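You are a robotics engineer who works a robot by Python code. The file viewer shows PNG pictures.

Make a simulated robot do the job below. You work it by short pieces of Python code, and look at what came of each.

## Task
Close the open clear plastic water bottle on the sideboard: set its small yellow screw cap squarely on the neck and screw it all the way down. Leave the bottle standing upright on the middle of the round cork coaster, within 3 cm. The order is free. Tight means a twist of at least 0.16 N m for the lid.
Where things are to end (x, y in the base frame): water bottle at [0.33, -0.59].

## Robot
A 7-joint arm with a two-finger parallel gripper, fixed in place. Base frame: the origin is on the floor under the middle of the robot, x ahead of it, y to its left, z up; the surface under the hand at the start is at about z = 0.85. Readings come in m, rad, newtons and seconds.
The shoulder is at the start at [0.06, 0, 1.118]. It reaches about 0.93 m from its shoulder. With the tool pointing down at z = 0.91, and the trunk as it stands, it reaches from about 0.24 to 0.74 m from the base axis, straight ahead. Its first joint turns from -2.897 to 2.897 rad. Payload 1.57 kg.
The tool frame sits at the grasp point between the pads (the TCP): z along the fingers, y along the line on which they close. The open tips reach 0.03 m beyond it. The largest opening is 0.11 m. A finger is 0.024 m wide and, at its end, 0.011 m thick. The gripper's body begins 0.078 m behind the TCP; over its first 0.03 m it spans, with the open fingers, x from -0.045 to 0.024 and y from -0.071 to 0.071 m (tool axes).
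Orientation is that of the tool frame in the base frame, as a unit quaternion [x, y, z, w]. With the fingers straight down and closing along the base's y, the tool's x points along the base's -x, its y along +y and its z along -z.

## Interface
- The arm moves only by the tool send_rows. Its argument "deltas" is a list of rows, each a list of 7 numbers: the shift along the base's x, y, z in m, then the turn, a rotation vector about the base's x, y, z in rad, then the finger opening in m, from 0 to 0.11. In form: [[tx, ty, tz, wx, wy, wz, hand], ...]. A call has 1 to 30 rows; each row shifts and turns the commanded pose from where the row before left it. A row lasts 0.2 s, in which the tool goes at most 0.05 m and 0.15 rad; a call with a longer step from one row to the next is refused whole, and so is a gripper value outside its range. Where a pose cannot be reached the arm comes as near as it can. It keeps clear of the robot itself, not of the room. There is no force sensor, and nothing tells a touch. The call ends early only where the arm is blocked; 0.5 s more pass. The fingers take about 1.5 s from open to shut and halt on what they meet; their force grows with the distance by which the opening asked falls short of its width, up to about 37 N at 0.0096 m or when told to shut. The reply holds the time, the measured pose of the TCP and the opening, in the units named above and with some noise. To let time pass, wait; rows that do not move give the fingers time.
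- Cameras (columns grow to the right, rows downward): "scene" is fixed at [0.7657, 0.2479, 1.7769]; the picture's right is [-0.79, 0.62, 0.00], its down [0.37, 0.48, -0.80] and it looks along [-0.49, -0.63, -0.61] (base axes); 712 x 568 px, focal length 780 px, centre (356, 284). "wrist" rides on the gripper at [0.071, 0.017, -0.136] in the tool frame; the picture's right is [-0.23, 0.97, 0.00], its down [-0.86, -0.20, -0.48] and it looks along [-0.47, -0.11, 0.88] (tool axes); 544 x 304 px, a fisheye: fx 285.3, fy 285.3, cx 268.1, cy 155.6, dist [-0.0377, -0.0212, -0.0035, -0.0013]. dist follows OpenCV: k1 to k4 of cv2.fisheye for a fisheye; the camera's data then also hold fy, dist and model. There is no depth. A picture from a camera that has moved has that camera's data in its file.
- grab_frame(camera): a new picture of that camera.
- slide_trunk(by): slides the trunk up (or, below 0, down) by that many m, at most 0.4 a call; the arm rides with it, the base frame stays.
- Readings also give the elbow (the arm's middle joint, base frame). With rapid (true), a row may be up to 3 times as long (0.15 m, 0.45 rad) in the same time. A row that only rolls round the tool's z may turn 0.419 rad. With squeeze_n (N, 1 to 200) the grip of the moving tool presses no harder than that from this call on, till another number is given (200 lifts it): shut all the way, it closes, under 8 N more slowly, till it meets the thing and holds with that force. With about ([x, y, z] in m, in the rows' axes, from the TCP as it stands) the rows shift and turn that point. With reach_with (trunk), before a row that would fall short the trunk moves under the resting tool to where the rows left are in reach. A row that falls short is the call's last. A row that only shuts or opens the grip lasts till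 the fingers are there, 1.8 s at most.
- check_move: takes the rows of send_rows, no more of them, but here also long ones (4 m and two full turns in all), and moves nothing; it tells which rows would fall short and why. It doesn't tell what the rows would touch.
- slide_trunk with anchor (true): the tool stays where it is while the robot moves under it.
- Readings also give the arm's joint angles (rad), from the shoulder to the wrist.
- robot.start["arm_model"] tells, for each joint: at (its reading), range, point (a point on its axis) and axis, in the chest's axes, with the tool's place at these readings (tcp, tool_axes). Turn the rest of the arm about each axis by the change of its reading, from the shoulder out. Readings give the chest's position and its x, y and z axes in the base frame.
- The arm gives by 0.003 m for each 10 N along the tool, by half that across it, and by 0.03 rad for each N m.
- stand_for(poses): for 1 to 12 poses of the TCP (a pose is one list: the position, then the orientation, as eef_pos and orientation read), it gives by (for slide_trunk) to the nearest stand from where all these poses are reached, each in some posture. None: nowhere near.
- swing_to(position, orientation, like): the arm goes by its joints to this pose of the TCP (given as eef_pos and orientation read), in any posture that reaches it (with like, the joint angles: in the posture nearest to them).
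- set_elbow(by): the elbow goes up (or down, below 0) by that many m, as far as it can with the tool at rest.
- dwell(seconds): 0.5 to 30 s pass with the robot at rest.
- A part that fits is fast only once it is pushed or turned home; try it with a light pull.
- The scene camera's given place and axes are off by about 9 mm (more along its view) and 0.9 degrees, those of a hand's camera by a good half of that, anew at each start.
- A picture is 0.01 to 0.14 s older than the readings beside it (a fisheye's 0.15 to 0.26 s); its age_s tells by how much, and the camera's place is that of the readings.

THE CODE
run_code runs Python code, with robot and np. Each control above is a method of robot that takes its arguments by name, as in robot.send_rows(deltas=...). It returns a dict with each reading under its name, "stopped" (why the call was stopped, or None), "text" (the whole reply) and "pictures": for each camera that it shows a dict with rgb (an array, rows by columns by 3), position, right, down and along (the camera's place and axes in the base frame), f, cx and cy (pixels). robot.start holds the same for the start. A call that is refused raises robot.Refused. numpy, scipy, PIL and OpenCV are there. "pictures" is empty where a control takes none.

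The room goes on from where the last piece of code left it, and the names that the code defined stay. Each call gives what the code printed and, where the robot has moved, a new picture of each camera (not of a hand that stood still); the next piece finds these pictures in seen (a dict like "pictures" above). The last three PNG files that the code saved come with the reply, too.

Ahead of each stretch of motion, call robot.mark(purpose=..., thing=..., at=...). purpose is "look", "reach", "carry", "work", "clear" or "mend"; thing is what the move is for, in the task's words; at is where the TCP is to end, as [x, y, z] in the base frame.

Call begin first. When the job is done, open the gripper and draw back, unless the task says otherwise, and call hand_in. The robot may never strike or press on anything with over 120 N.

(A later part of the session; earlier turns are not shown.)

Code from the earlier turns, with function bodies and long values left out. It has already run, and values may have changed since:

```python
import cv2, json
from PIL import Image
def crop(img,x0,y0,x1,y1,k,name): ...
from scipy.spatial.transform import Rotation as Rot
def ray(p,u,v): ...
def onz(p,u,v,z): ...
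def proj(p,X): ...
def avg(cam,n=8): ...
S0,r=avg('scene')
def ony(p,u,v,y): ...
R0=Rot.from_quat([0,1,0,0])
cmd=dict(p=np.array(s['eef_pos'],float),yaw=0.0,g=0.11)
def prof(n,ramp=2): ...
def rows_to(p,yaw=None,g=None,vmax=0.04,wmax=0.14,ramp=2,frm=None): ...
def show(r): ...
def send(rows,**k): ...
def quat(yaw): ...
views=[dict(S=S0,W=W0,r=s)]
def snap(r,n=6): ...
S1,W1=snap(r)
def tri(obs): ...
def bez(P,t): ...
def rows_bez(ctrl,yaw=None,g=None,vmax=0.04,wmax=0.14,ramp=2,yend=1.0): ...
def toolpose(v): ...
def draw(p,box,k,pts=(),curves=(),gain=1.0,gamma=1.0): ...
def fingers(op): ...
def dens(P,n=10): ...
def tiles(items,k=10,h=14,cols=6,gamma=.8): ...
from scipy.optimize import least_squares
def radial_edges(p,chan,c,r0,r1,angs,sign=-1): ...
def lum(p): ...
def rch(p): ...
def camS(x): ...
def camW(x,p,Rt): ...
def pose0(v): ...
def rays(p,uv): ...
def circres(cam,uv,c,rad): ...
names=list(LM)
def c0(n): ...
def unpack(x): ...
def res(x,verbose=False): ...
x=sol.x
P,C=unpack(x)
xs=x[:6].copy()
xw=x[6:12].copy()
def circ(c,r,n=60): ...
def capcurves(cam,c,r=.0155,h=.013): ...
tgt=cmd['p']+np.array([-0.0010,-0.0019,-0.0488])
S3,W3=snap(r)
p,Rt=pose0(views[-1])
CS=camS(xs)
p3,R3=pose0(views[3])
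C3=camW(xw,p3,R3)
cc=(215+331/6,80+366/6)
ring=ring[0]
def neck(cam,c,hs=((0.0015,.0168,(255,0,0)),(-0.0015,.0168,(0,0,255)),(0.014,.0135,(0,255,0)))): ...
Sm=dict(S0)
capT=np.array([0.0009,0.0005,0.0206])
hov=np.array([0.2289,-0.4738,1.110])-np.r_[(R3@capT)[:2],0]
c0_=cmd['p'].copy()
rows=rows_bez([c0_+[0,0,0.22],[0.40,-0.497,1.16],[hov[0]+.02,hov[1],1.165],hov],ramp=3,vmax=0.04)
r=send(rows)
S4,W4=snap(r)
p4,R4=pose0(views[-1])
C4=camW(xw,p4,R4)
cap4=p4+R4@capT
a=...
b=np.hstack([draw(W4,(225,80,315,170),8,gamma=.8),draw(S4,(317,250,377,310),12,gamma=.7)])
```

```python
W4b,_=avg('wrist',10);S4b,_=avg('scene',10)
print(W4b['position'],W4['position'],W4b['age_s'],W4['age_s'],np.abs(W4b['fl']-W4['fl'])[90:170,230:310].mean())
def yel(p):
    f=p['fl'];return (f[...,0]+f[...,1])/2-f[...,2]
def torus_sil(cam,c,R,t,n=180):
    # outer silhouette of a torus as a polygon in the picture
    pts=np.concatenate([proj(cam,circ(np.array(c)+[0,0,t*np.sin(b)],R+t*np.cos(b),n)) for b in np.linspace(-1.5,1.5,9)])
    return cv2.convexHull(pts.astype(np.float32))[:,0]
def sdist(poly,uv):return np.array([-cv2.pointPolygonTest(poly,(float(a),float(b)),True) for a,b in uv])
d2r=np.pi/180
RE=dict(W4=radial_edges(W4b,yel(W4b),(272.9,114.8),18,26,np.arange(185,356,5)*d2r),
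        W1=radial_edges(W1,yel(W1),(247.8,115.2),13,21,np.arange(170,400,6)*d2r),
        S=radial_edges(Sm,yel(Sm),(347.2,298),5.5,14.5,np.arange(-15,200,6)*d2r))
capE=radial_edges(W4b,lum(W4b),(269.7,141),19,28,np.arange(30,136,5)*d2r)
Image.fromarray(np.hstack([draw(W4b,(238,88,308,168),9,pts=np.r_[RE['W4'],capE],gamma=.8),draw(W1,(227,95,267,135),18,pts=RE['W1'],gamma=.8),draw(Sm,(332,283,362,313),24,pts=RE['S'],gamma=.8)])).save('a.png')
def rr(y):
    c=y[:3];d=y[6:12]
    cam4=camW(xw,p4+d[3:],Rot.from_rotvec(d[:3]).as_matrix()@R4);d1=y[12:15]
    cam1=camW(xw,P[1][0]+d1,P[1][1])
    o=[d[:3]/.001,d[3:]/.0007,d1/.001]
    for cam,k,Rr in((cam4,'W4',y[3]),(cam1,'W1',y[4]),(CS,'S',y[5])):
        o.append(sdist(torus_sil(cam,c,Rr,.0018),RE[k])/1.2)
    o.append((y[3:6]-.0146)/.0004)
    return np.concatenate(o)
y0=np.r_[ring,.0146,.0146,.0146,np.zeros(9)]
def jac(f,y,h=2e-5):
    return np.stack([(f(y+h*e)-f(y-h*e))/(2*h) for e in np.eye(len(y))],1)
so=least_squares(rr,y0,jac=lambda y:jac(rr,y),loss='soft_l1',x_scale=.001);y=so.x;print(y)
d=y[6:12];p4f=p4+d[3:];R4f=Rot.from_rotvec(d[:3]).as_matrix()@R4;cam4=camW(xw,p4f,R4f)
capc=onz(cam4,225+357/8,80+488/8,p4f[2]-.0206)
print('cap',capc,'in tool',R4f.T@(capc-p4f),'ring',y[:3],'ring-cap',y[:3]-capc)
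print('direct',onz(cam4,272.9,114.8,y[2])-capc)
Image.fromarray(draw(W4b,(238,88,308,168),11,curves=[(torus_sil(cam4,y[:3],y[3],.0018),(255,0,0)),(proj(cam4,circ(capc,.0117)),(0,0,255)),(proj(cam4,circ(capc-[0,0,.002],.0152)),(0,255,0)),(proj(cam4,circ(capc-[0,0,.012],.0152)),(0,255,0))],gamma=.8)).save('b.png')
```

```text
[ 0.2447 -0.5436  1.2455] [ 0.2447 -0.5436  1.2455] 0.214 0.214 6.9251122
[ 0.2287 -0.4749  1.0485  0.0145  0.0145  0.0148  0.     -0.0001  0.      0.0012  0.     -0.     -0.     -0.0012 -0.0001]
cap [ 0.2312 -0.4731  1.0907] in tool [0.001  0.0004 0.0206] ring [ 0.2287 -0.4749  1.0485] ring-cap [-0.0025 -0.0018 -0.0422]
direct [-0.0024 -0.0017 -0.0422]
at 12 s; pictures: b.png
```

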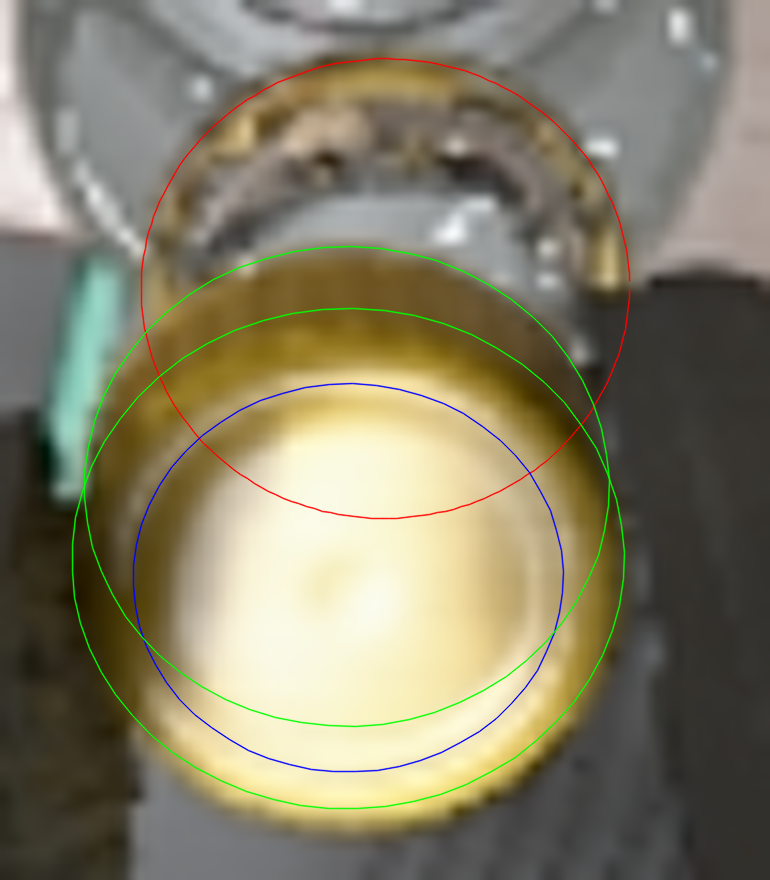

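```python
ring=y[:3].copy();capT=np.array([0.0007,0.0004,0.0206])
robot.mark(purpose='carry',thing='yellow screw cap',at=[0.2285,-0.4745,1.084])
rows=[[-0.0014,-0.0012,-0.004,0,0,0,0],[-0.0010,-0.0008,-0.006,0,0,0,0],[0,0,-0.005,0,0,0,0],[0,0,-0.004,0,0,0,0],[0,0,-0.003,0,0,0,0],[0,0,-0.003,0,0,0,0],[0,0,-0.002,0,0,0,0]]
r=send(rows)
def look(r,name='a.png'):
    Sx,Wx=snap(r,8)
    p,Rt=pose0(views[-1]);Cx=camW(xw,p,Rt);print('pose',p,'from cam',toolpose(views[-1])[0],'cmd',cmd['p'],'rot',(Rot.from_matrix(toolpose(views[-1])[1])*(Rot.from_rotvec([0,0,cmd['yaw']])*R0).inv()).as_rotvec())
    cp=p+Rt@capT
    a=np.hstack([draw(Wx,(225,80,315,170),6,curves=[(torus_sil(Cx,ring,.0145,.0018),(255,0,0)),(proj(Cx,circ(cp,.0117)),(0,0,255))],gamma=.8),draw(Sx,(325,268,370,313),12,curves=[(torus_sil(CS,ring,.0147,.0018),(255,0,0))]+capcurves(CS,cp,.0152,.012),gamma=.7)])
    b=np.hstack([draw(Wx,(225,80,315,170),6,gamma=.8),draw(Sx,(325,268,370,313),12,gamma=.7)])
    c=draw(Sx,(315,275,385,410),8,gamma=.8)
    Image.fromarray(np.hstack([np.vstack([a,b]),c])).save(name)
    return Sx,Wx
S5,W5=look(r)
```

```text
t 13.3 pos [0.2251, -0.4749, 1.094] err mm [-1.5 -0.1 11. ] rot err [-0.0082 -0.009  -0.    ] open 0.0303 q [1.386, 0.176, 0.934, 0.454, -1.321, 1.564, -2.065] stopped None
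pose [ 0.2258 -0.4747  1.0937] from cam [ 0.2265 -0.4745  1.0935] cmd [ 0.2266 -0.4748  1.083 ] rot [-0.0086 -0.0076  0.0002]
at 13 s; pictures: scene, wrist, a.png
```

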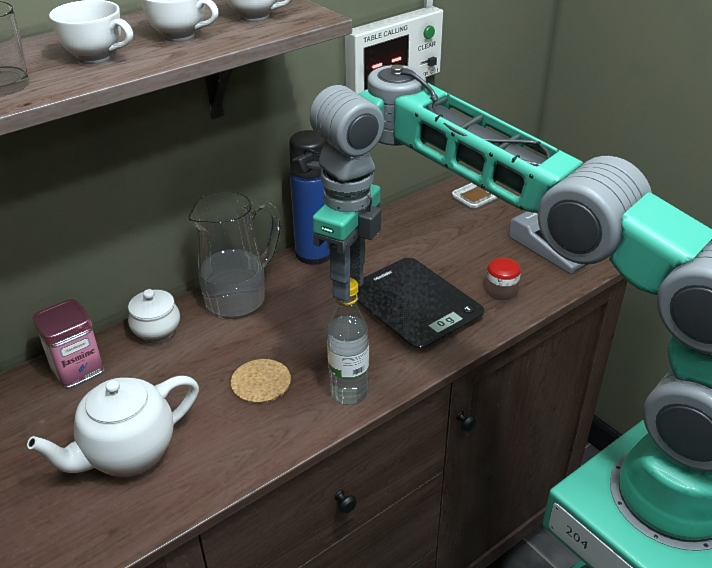

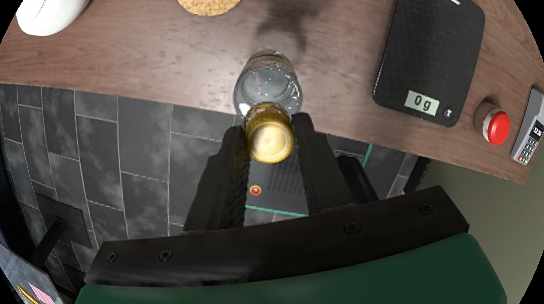

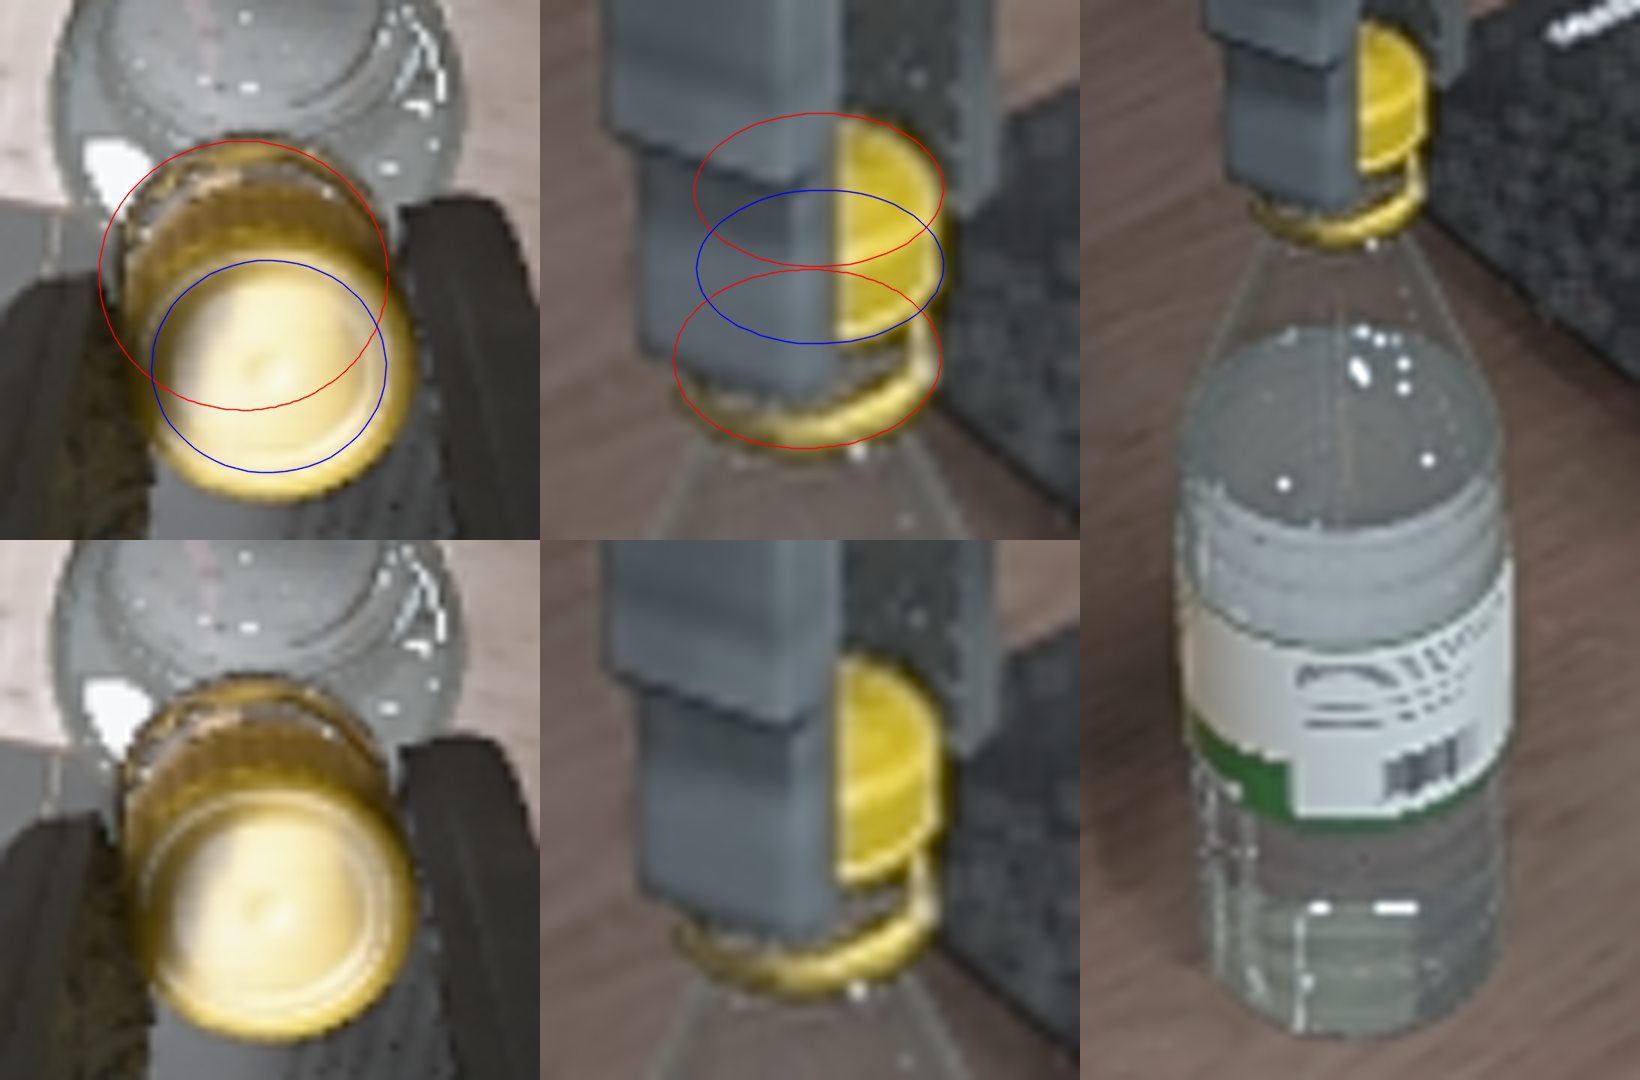

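```python
W5b,_=avg('wrist',12);S5b,_=avg('scene',12)
print(W5b['position'],W5['position'])
p5,R5=pose0(views[-1]);R5=toolpose(views[-1])[1];C5=camW(xw,p5,R5)
Image.fromarray(np.hstack([draw(W5b,(238,95,302,170),13,gamma=.7),draw(W4b,(238,88,302,163),13,gamma=.7)])).save('a.png')
Image.fromarray(np.hstack([draw(S5b,(330,272,366,312),22,gamma=.7),draw(Sm,(330,272,366,312),22,gamma=.7)])).save('b.png')
```

```text
[ 0.2398 -0.5451  1.228 ] [ 0.2398 -0.5451  1.228 ]
at 13 s; pictures: a.png, b.png
```

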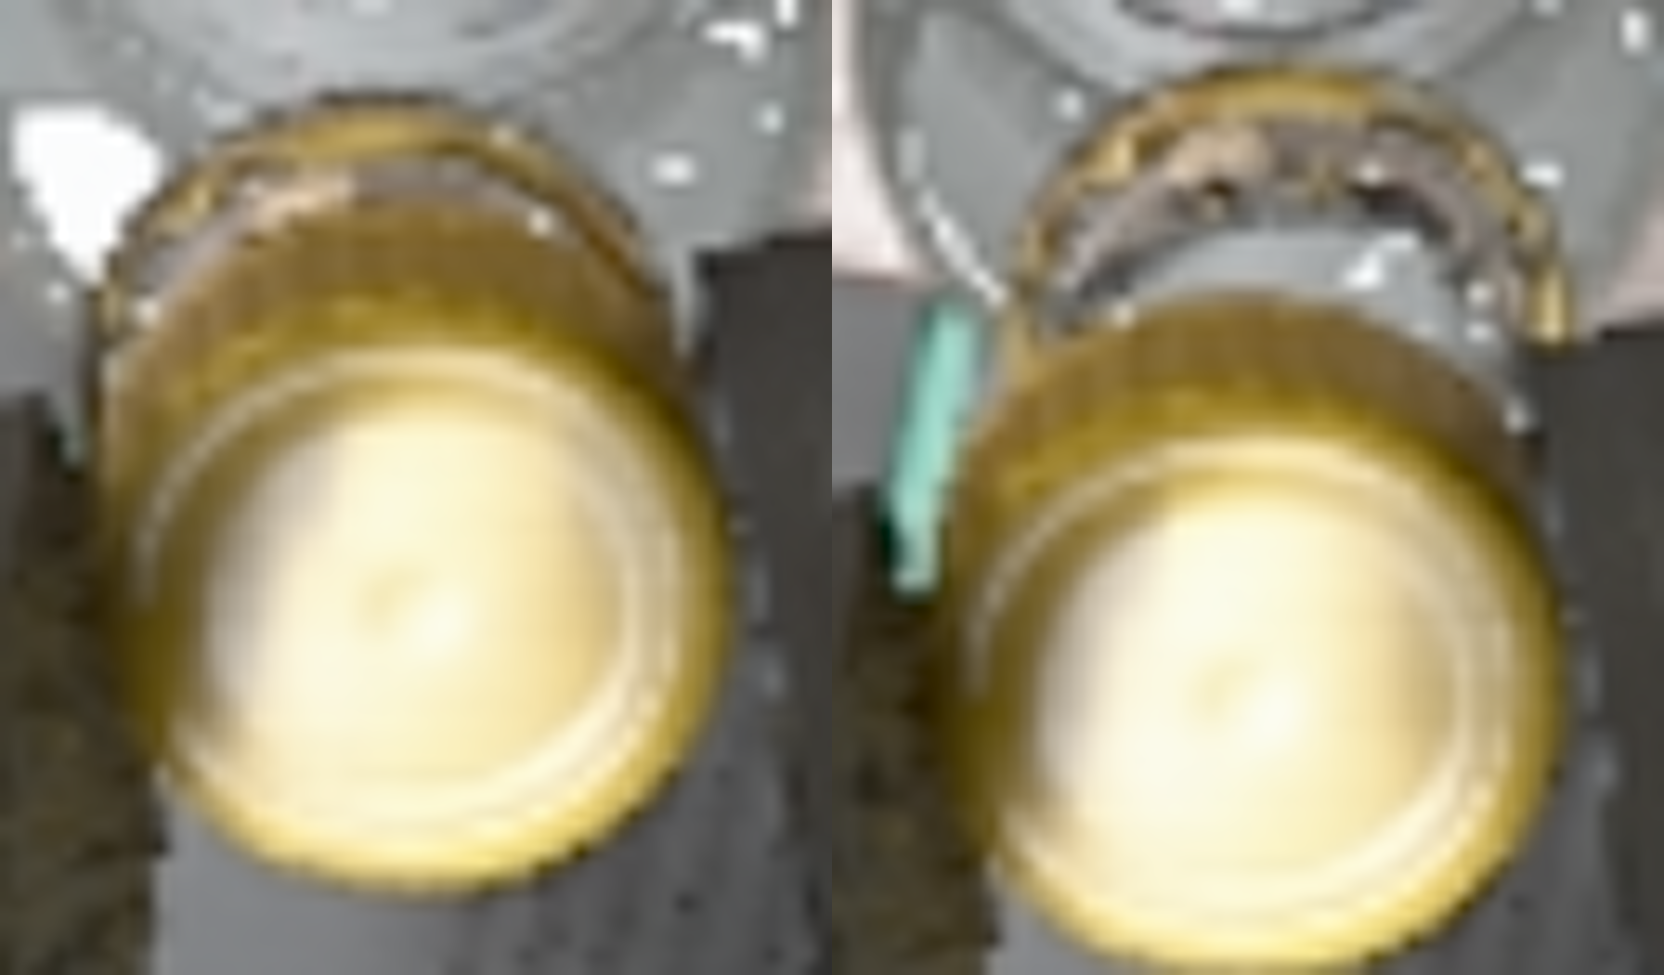

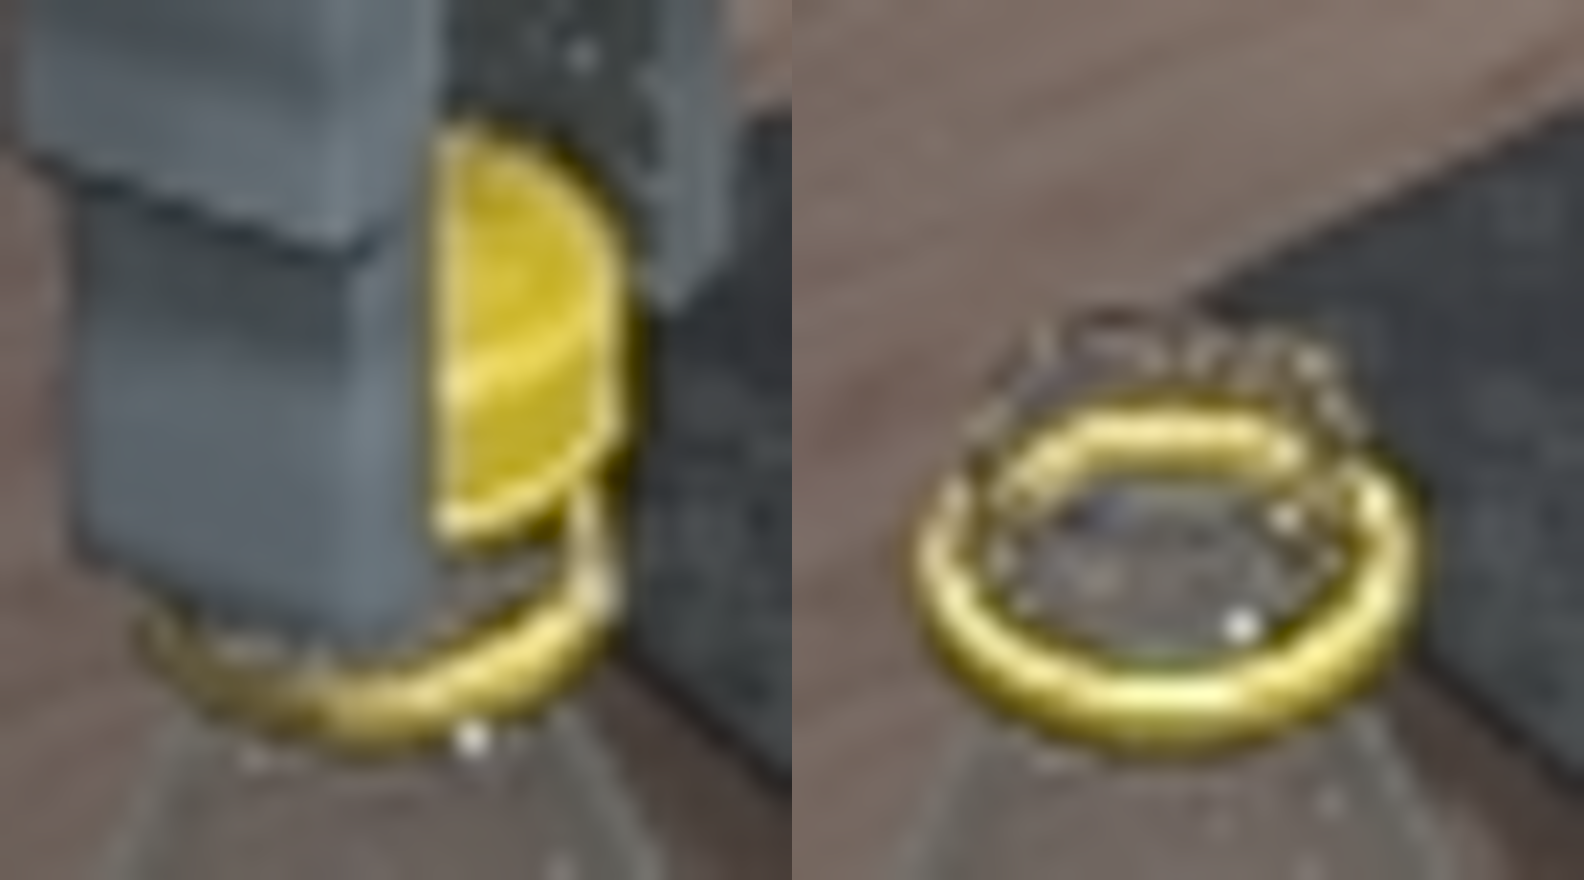

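```python
def ringfit(Wx,cam,c0uv,r0,r1,angs,z=1.0485):
    E=radial_edges(Wx,lum(Wx),c0uv,r0,r1,angs*d2r,sign=+1)
    f=lambda y:np.r_[sdist(torus_sil(cam,[y[0],y[1],z],y[2],.0018),E)/.4,(y[2]-.0147)/.0002]
    so=least_squares(f,np.r_[onz(cam,*c0uv,z)[:2],.0146],jac=lambda y:jac(f,y),loss='soft_l1',x_scale=.001)
    return so.x,E
y5,E5=ringfit(W5b,C5,(267.5,124.2),20,26,np.arange(195,335,4))
y4,E4=ringfit(W4b,cam4,(272.9,114.8),18.5,24.5,np.arange(200,335,4))
for cam,p,Rt,yy in((C5,p5,R5,y5),(cam4,p4f,R4f,y4)):
    cpx=onz(cam,269.9,141.2,p[2]-.0206);cb=cpx+Rt@[0,0,.012]
    print('ring',yy,'cap top',cpx,'bottom',cb,'ring-capbottom',yy[:2]-cb[:2],'tool',Rt.T@(cpx-p))
cpx=onz(C5,269.9,141.2,p5[2]-.0206)
a=draw(W5b,(238,95,302,170),13,pts=E5,curves=[(torus_sil(C5,[*y5[:2],1.0485],y5[2],.0018),(255,0,0)),(proj(C5,circ(cpx-[0,0,.012],.015)),(0,255,0)),(proj(C5,circ(cpx-[0,0,.001],.015)),(0,255,0)),(proj(C5,circ(cpx,.0113)),(0,0,255)),(proj(C5,circ([*y5[:2],1.061],.013)),(255,0,255))],gamma=.7)
c2=cpx+np.r_[ring[:2]-y5[:2],0]
b=draw(S5b,(330,272,362,309.5.__int__()+0),26,curves=[(torus_sil(CS,ring,.0147,.0018),(255,0,0))]+capcurves(CS,c2,.0152,.012),gamma=.7)
b=np.vstack([b,np.zeros((a.shape[0]-b.shape[0],b.shape[1],3),np.uint8)])
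Image.fromarray(np.hstack([a,b])).save('a.png')
# check the wrist pose with the scale's display, seen in several views
Image.fromarray(np.hstack([draw(W4b,(395,75,455,125),12),draw(W5b,(398,80,458,130),12)])).save('b.png')
for n in('disp','tare','logo','jar','estop'):
    X=x[34+3*names.index(n):37+3*names.index(n)];print(n,proj(cam4,X),proj(C5,X))
```

```text
ring [ 0.2276 -0.4766  0.0142] cap top [ 0.2259 -0.4759  1.0731] bottom [ 0.2259 -0.476   1.0611] ring-capbottom [ 0.0017 -0.0006] tool [0.0009 0.0005 0.0206]
ring [ 0.2288 -0.4753  0.0146] cap top [ 0.231  -0.473   1.0907] bottom [ 0.2309 -0.473   1.0787] ring-capbottom [-0.0022 -0.0023] tool [0.0009 0.0005 0.0206]
disp [[418.7296  97.1271]] [[421.9202 103.4345]]
tare [[443.7334 107.7249]] [[447.596  114.2429]]
logo [[444.1205  -4.95  ]] [[448.2231  -3.1072]]
jar [[494.4896 122.2849]] [[499.2791 128.9316]]
estop [[254.1341 185.8021]] [[254.0049 191.1413]]
at 13 s; pictures: a.png, b.png
```

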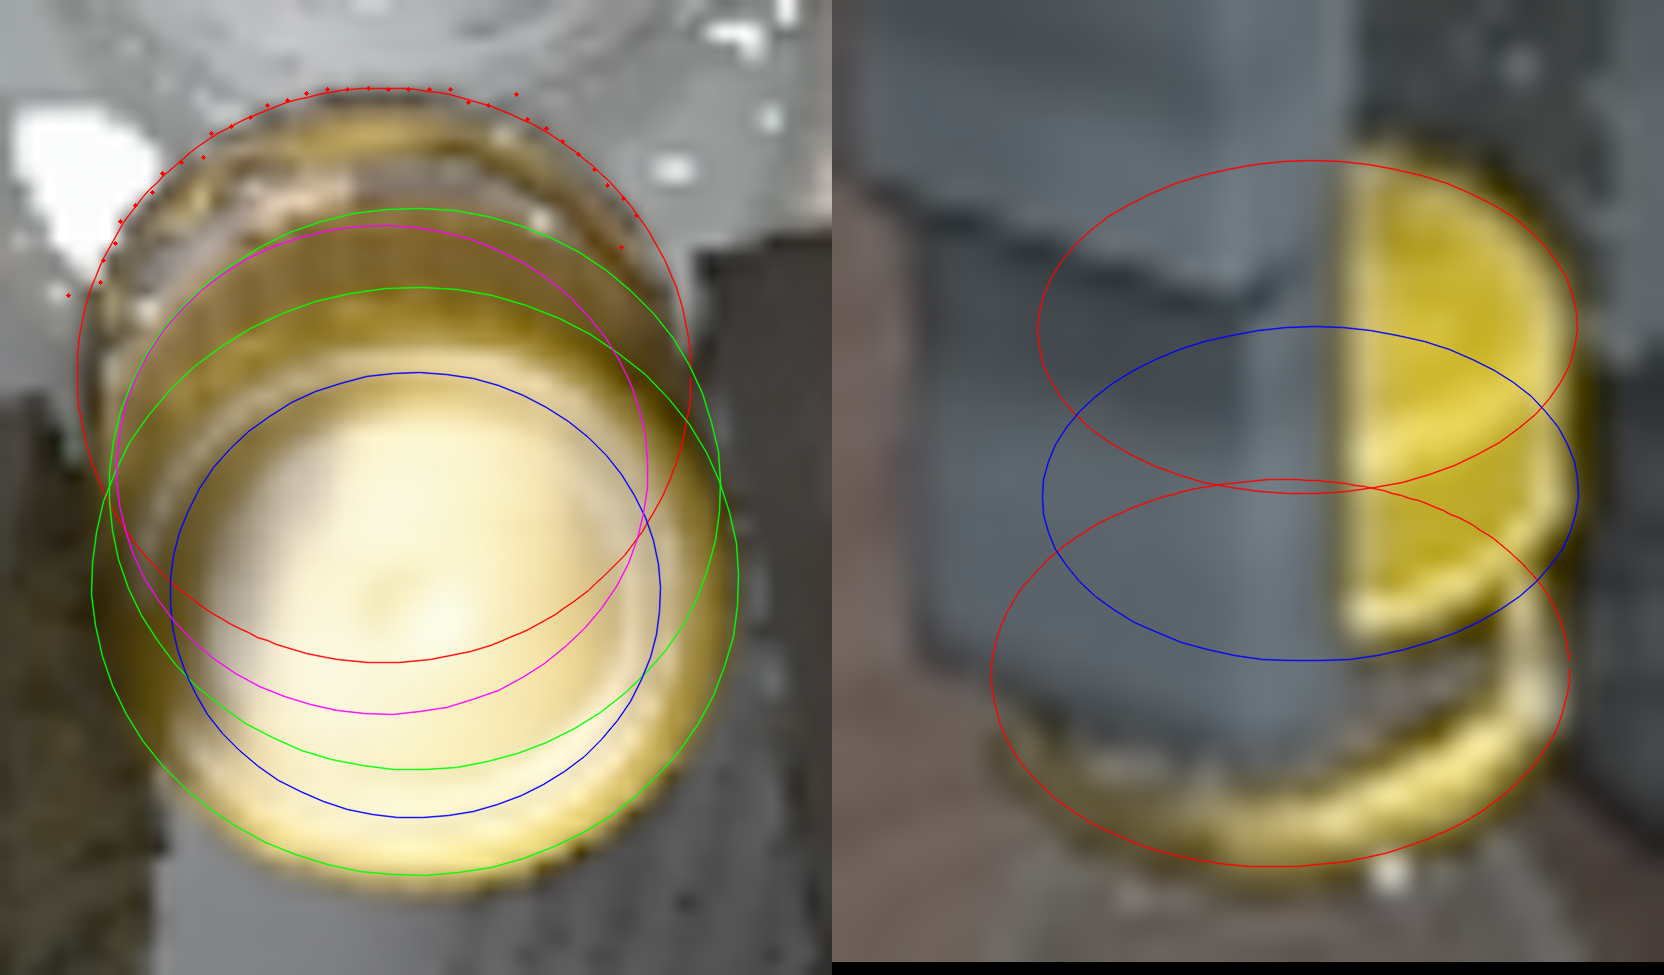

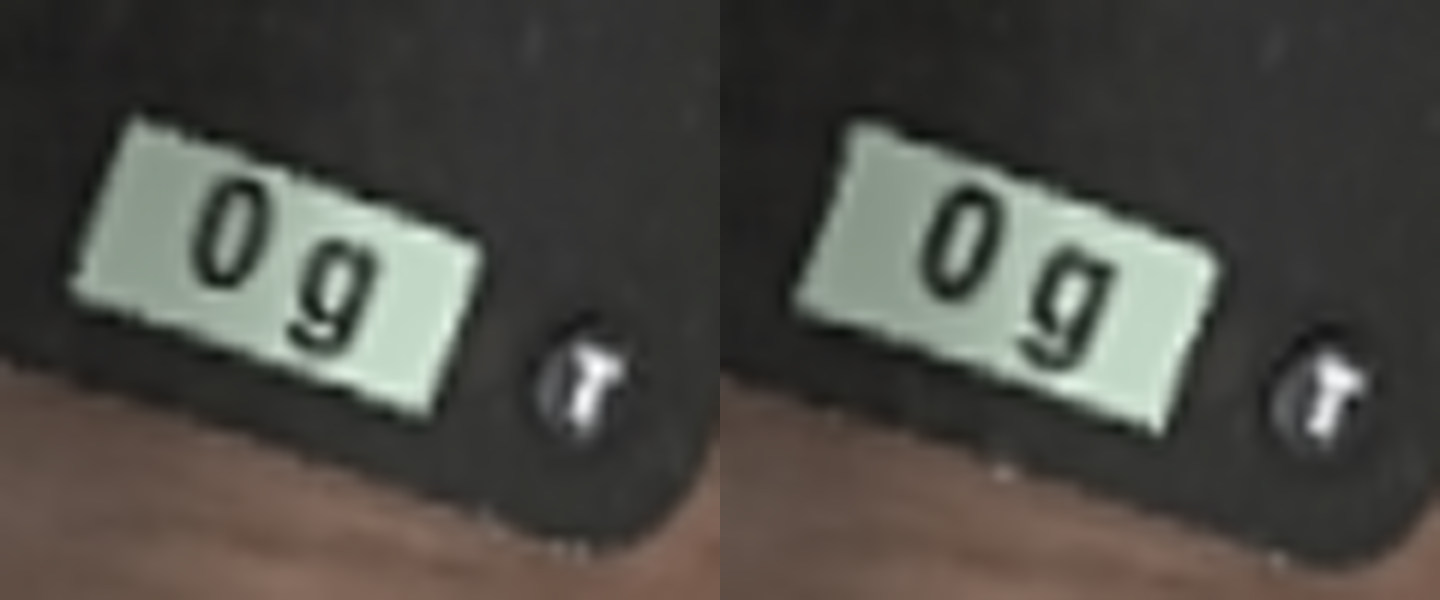

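```python
robot.mark(purpose='mend',thing='yellow screw cap',at=[0.2283,-0.4748,1.096])
r=send([[0,0,0.005,0,0,0,0],[0,0,0.005,0,0,0,0],[0.0003,0,0.002,0,0,0,0],[0.0007,-0.0002,0.001,0,0,0,0]])
def measure(r,name='a.png',guess=None):
    Sx,Wx=snap(r,12)
    p,_=pose0(views[-1]);Rt=toolpose(views[-1])[1];cam=camW(xw,p,Rt)
    print('pose',p,'from cam',toolpose(views[-1])[0],'cmd',cmd['p'],'rot',(Rot.from_matrix(Rt)*(Rot.from_rotvec([0,0,cmd['yaw']])*R0).inv()).as_rotvec())
    cp=onz(cam,269.9,141.2,p[2]-.0206);cb=cp+Rt@[0,0,.012]
    g=proj(cam,[cb[0],cb[1],1.0485])[0] if guess is None else guess
    yy,E=ringfit(Wx,cam,g,19.5,26.5,np.arange(195,335,4))
    print('ring',yy,'cap bottom',cb,'ring-cap',yy[:2]-cb[:2])
    a=draw(Wx,(238,95,302,170),11,pts=E,curves=[(torus_sil(cam,[*yy[:2],1.0485],yy[2],.0018),(255,0,0)),(proj(cam,circ(cb,.015)),(0,255,0)),(proj(cam,circ(cp,.0113)),(0,0,255))],gamma=.7)
    b=draw(Sx,(330,275,363,308),25,gamma=.7)
    c=draw(Sx,(315,272,385,410),6,gamma=.8)[:825]
    Image.fromarray(np.hstack([a,b,c])).save(name)
    return Sx,Wx,yy[:2]-cb[:2]
S6,W6,off=measure(r)
```

```text
t 14.5 pos [0.228, -0.4752, 1.0952] err mm [ 0.4 -0.2 -0.8] rot err [ 0.0011  0.0017 -0.0017] open 0.0303 q [1.372, 0.14, 0.909, 0.522, -1.171, 1.573, -2.201] stopped None
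pose [ 0.2278 -0.4752  1.0966] from cam [ 0.2275 -0.4753  1.098 ] cmd [ 0.2276 -0.475   1.096 ] rot [-0.0006  0.0013 -0.0007]
ring [ 0.2282 -0.476   0.0145] cap bottom [ 0.2276 -0.4763  1.064 ] ring-cap [0.0007 0.0003]
at 14 s; pictures: scene, wrist, a.png
```

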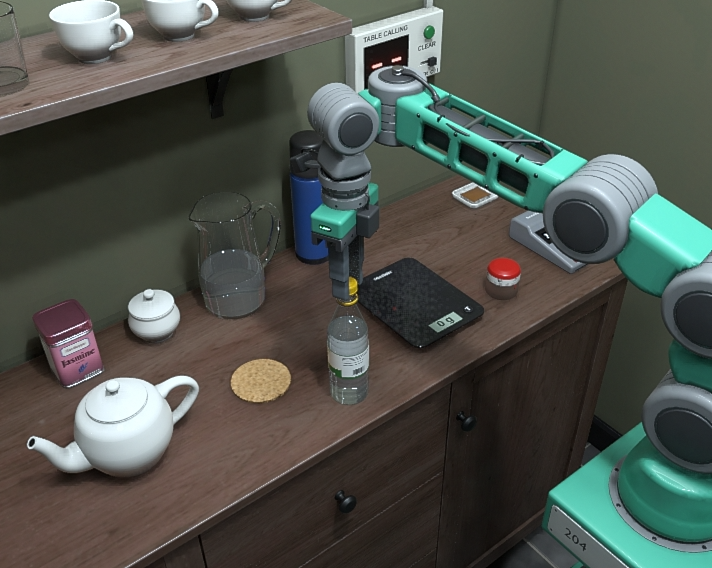

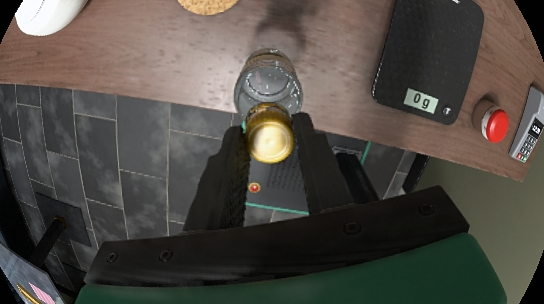

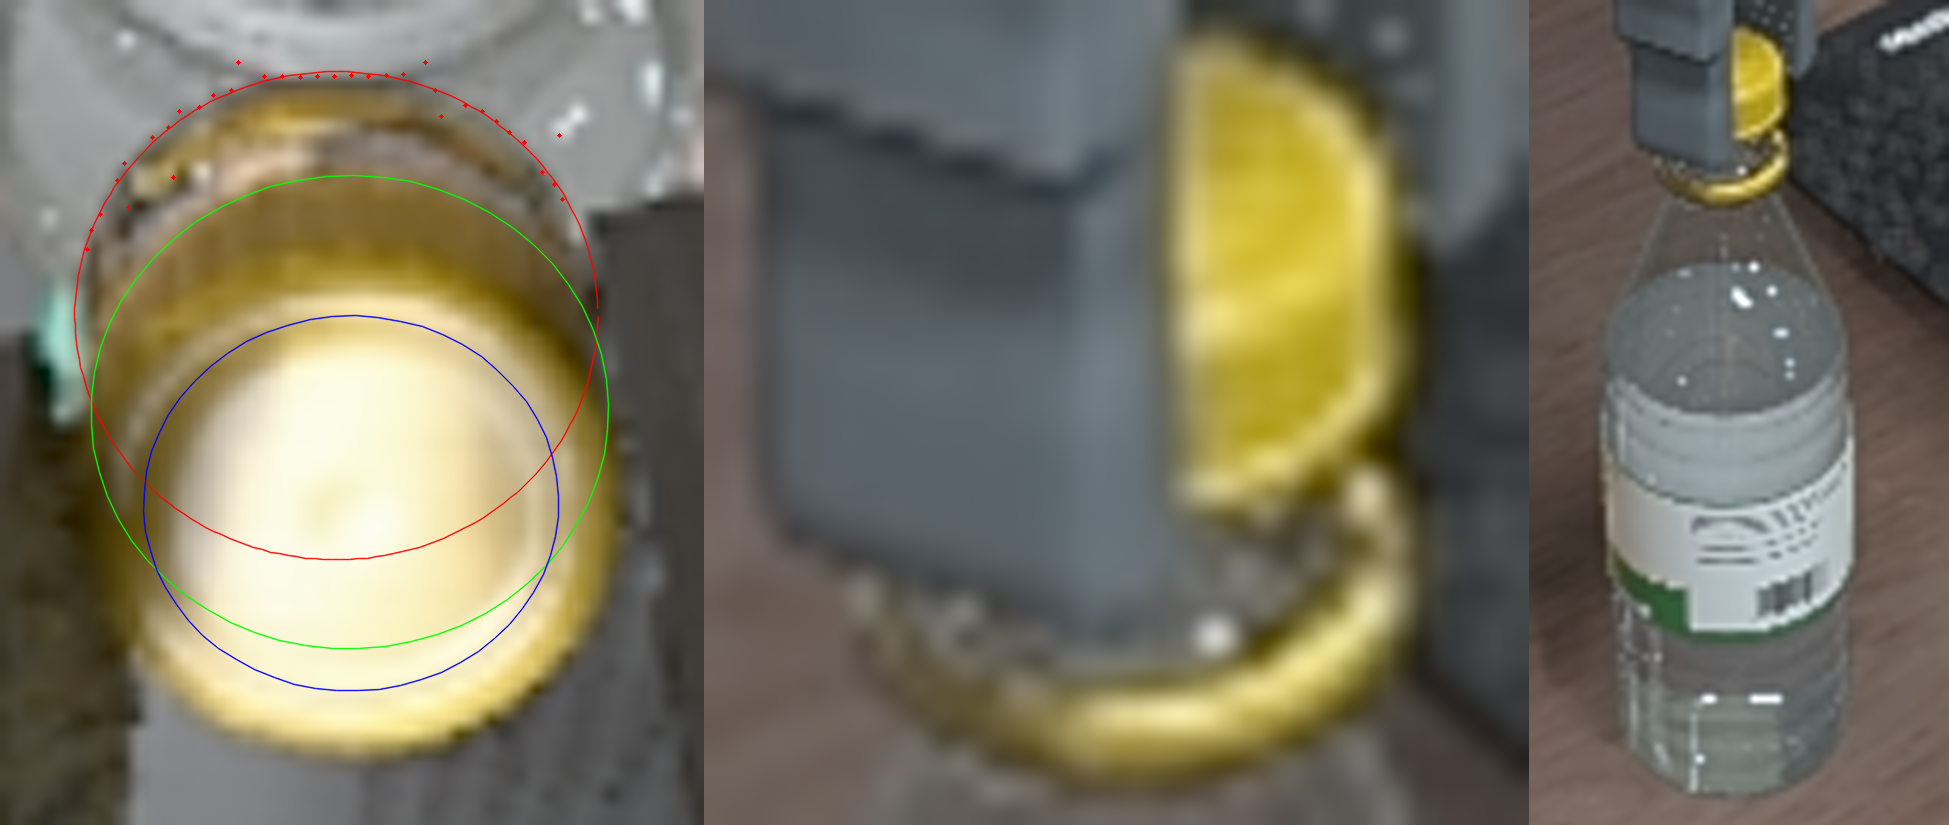

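```python
robot.mark(purpose='carry',thing='yellow screw cap',at=[0.2285,-0.4748,1.089])
r=send([[0.0007,0.0004,-0.0005,0,0,0,0],[0,0,-0.001,0,0,0,0],[0,0,-0.002,0,0,0,0],[0,0,-0.002,0,0,0,0],[0,0,-0.0015,0,0,0,0]])
S7,W7,off=measure(r)
```

```text
t 15.7 pos [0.2289, -0.4738, 1.0879] err mm [ 0.6  0.8 -1.1] rot err [ 0.0011  0.0017 -0.0017] open 0.0303 q [1.372, 0.134, 0.965, 0.473, -1.19, 1.573, -2.18] stopped None
pose [ 0.2291 -0.4741  1.0891] from cam [ 0.2292 -0.4744  1.0904] cmd [ 0.2283 -0.4746  1.089 ] rot [0.0002 0.0027 0.001 ]
ring [ 0.2288 -0.4759  0.0139] cap bottom [ 0.2288 -0.4751  1.0565] ring-cap [-0.0001 -0.0008]
at 16 s; pictures: scene, wrist, a.png
```

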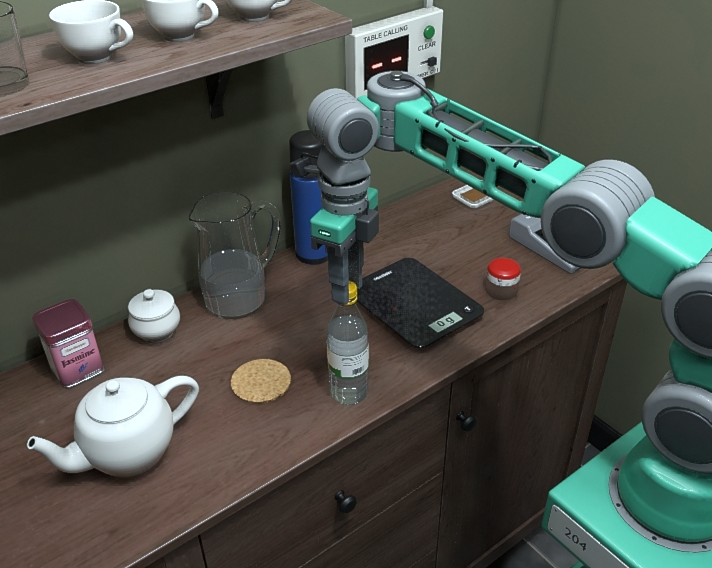

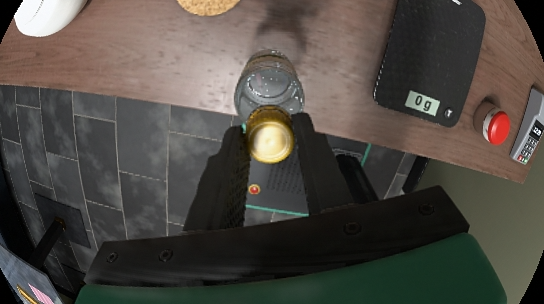

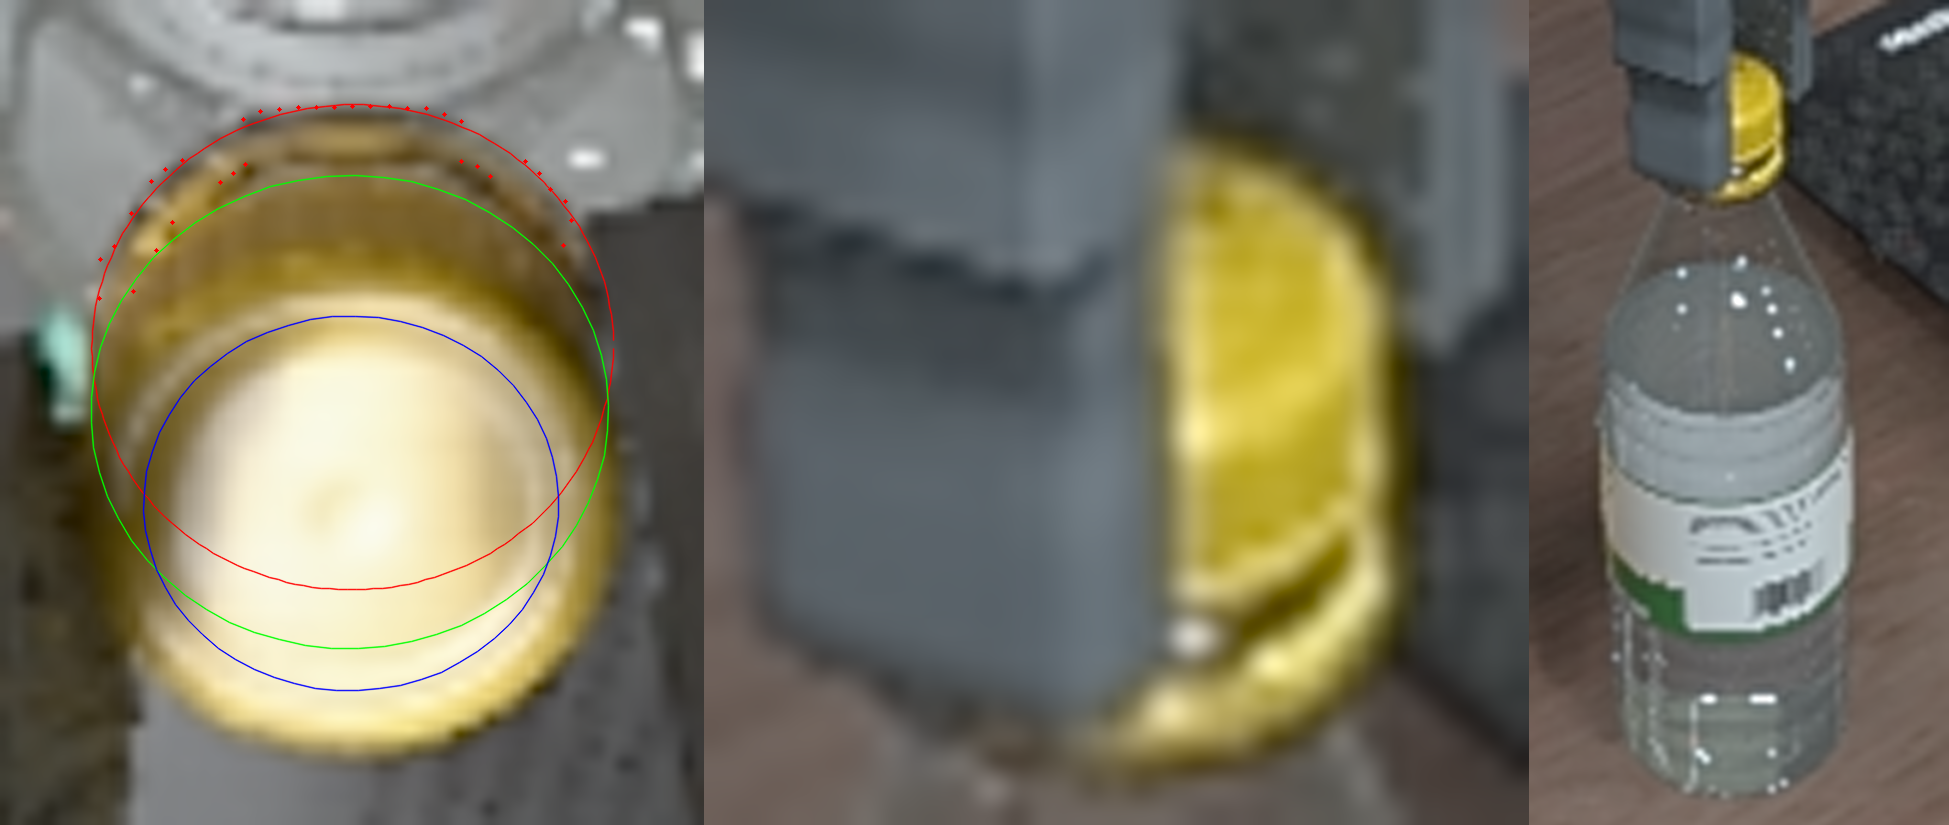

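```python
robot.mark(purpose='work',thing='yellow screw cap',at=[0.2288,-0.4746,1.083])
rows=[[0,0,-0.002,0,0,0,0],[0,0,-0.002,0,0,0,0],[0,0,-0.0015,0,0,0,0],[0,0,-0.0005,0,0,-0.05,0],[0,0,0,0,0,-0.10,0]]
rows+=[[0,0,-0.00006,0,0,-0.145,0]]*23+[[0,0,0,0,0,-0.1,0],[0,0,0,0,0,-0.05,0]]
print(robot.check_move(deltas=rows)['text'])
r=send(rows);print(r['text'])
def view(r,name='a.png'):
    Sx,Wx=snap(r,10)
    p,Rt=toolpose(views[-1]);print('from cam',p,'cmd',cmd['p'],'yaw',cmd['yaw'],'rot',(Rot.from_matrix(Rt)*(Rot.from_rotvec([0,0,cmd['yaw']])*R0).inv()).as_rotvec())
    a=draw(Wx,(238,95,302,170),11,gamma=.7)
    b=draw(Sx,(330,275,363,308),25,gamma=.7)
    c=draw(Sx,(315,272,385,410),6,gamma=.8)[:825]
    Image.fromarray(np.hstack([a,b,c])).save(name)
    return Sx,Wx
S8,W8=view(r)
```

```text
every row is in reach
t 22.1 pos [0.2275, -0.4734, 1.085] err mm [-0.8  1.2  3.4] rot err [-0.01   -0.0039 -0.0023] open 0.0303 q [1.23, -0.178, 1.311, 0.485, 0.003, 1.515, 0.403] stopped None
time_s: 22.1
eef_pos: [0.2275, -0.4734, 1.085]
orientation: [0.73, 0.683, -0.002, 0.005]
opening: 0.0303
joint angles: [1.23, -0.178, 1.311, 0.485, 0.003, 1.515, 0.403]
elbow: [0.1015, -0.1217, 1.3108]
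joints allow a turn about the tool's z of: [3.84, -4.712]
trunk travel left (down, up): [-0.508, 0.082]
chest position: [-0.0011, 0.0003, 1.1204]
chest axes: [[1.0, -0.0001, 0.0001], [0.0001, 1.0, -0.0004], [-0.0001, 0.0004, 1.0]]
from cam [ 0.2276 -0.474   1.085 ] cmd [ 0.2283 -0.4746  1.0816] yaw -1.6349999999999998 rot [-0.0098 -0.0029 -0.0016]
at 22 s; pictures: scene, wrist, a.png
```

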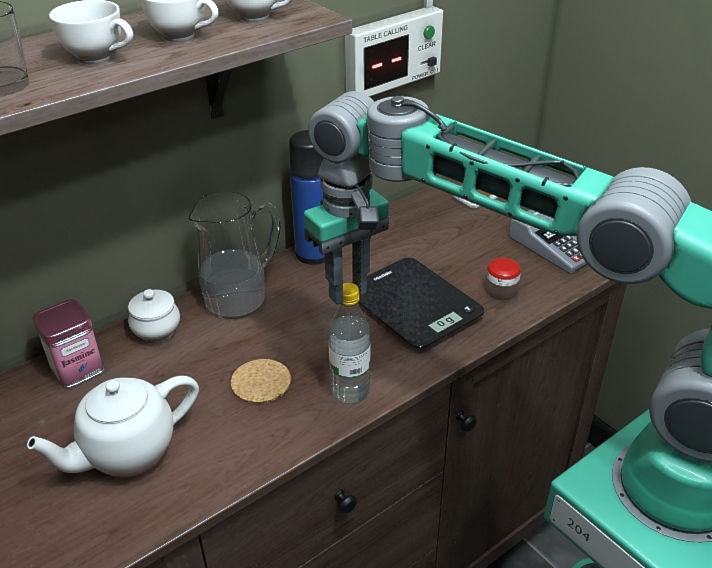

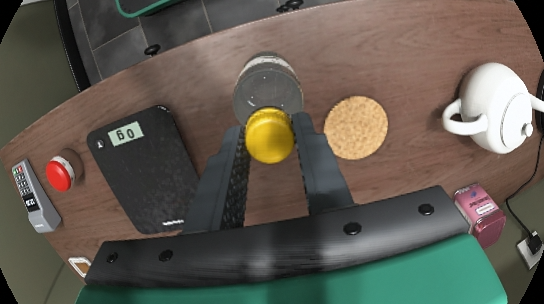

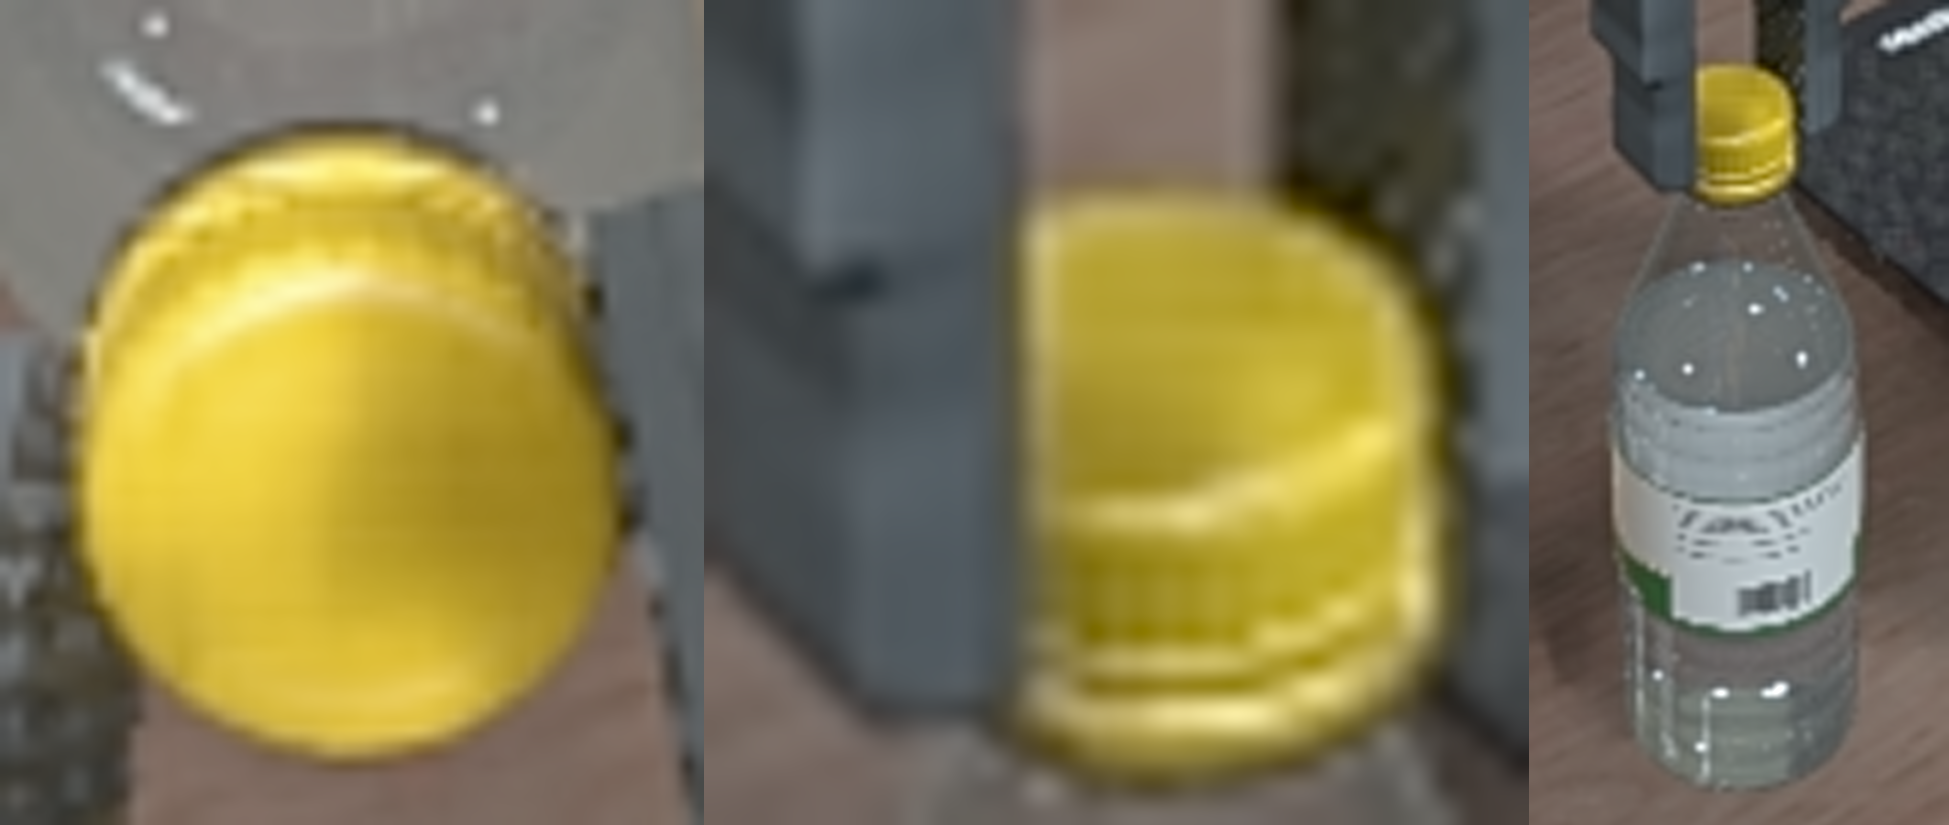

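```python
robot.mark(purpose='work',thing='yellow screw cap',at=[0.2283,-0.4744,1.083])
rows=[[0,0,-0.0015,0,0,-0.05,0],[0,0,-0.0015,0,0,-0.10,0],[0,0,-0.001,0,0,-0.145,0]]
rows+=[[0,0,-0.00006,0,0,-0.145,0]]*10+[[0,0,0,0,0,-0.1,0],[0,0,0,0,0,-0.05,0]]
r=send(rows);print(r['text'])
S9,W9=view(r)
```

```text
t 25.4 pos [0.2278, -0.4755, 1.0846] err mm [-0.5 -0.9  7.6] rot err [-0.0172 -0.0048  0.0019] open 0.0303 q [1.22, -0.176, 1.306, 0.499, 0.054, 1.496, 2.253] stopped None
time_s: 25.4
eef_pos: [0.2278, -0.4755, 1.0846]
orientation: [0.981, -0.192, 0.004, 0.008]
opening: 0.0303
joint angles: [1.22, -0.176, 1.306, 0.499, 0.054, 1.496, 2.253]
elbow: [0.1024, -0.1215, 1.3158]
joints allow a turn about the tool's z of: [1.92, -6.283]
trunk travel left (down, up): [-0.529, 0.061]
chest position: [0.0, 0.0012, 1.125]
chest axes: [[1.0, -0.0007, 0.0006], [0.0007, 1.0, -0.0003], [-0.0006, 0.0003, 1.0]]
from cam [ 0.2277 -0.476   1.0849] cmd [ 0.2283 -0.4746  1.077 ] yaw -3.5300000000000002 rot [-0.0159 -0.0023  0.0023]
at 25 s; pictures: scene, wrist, a.png
```

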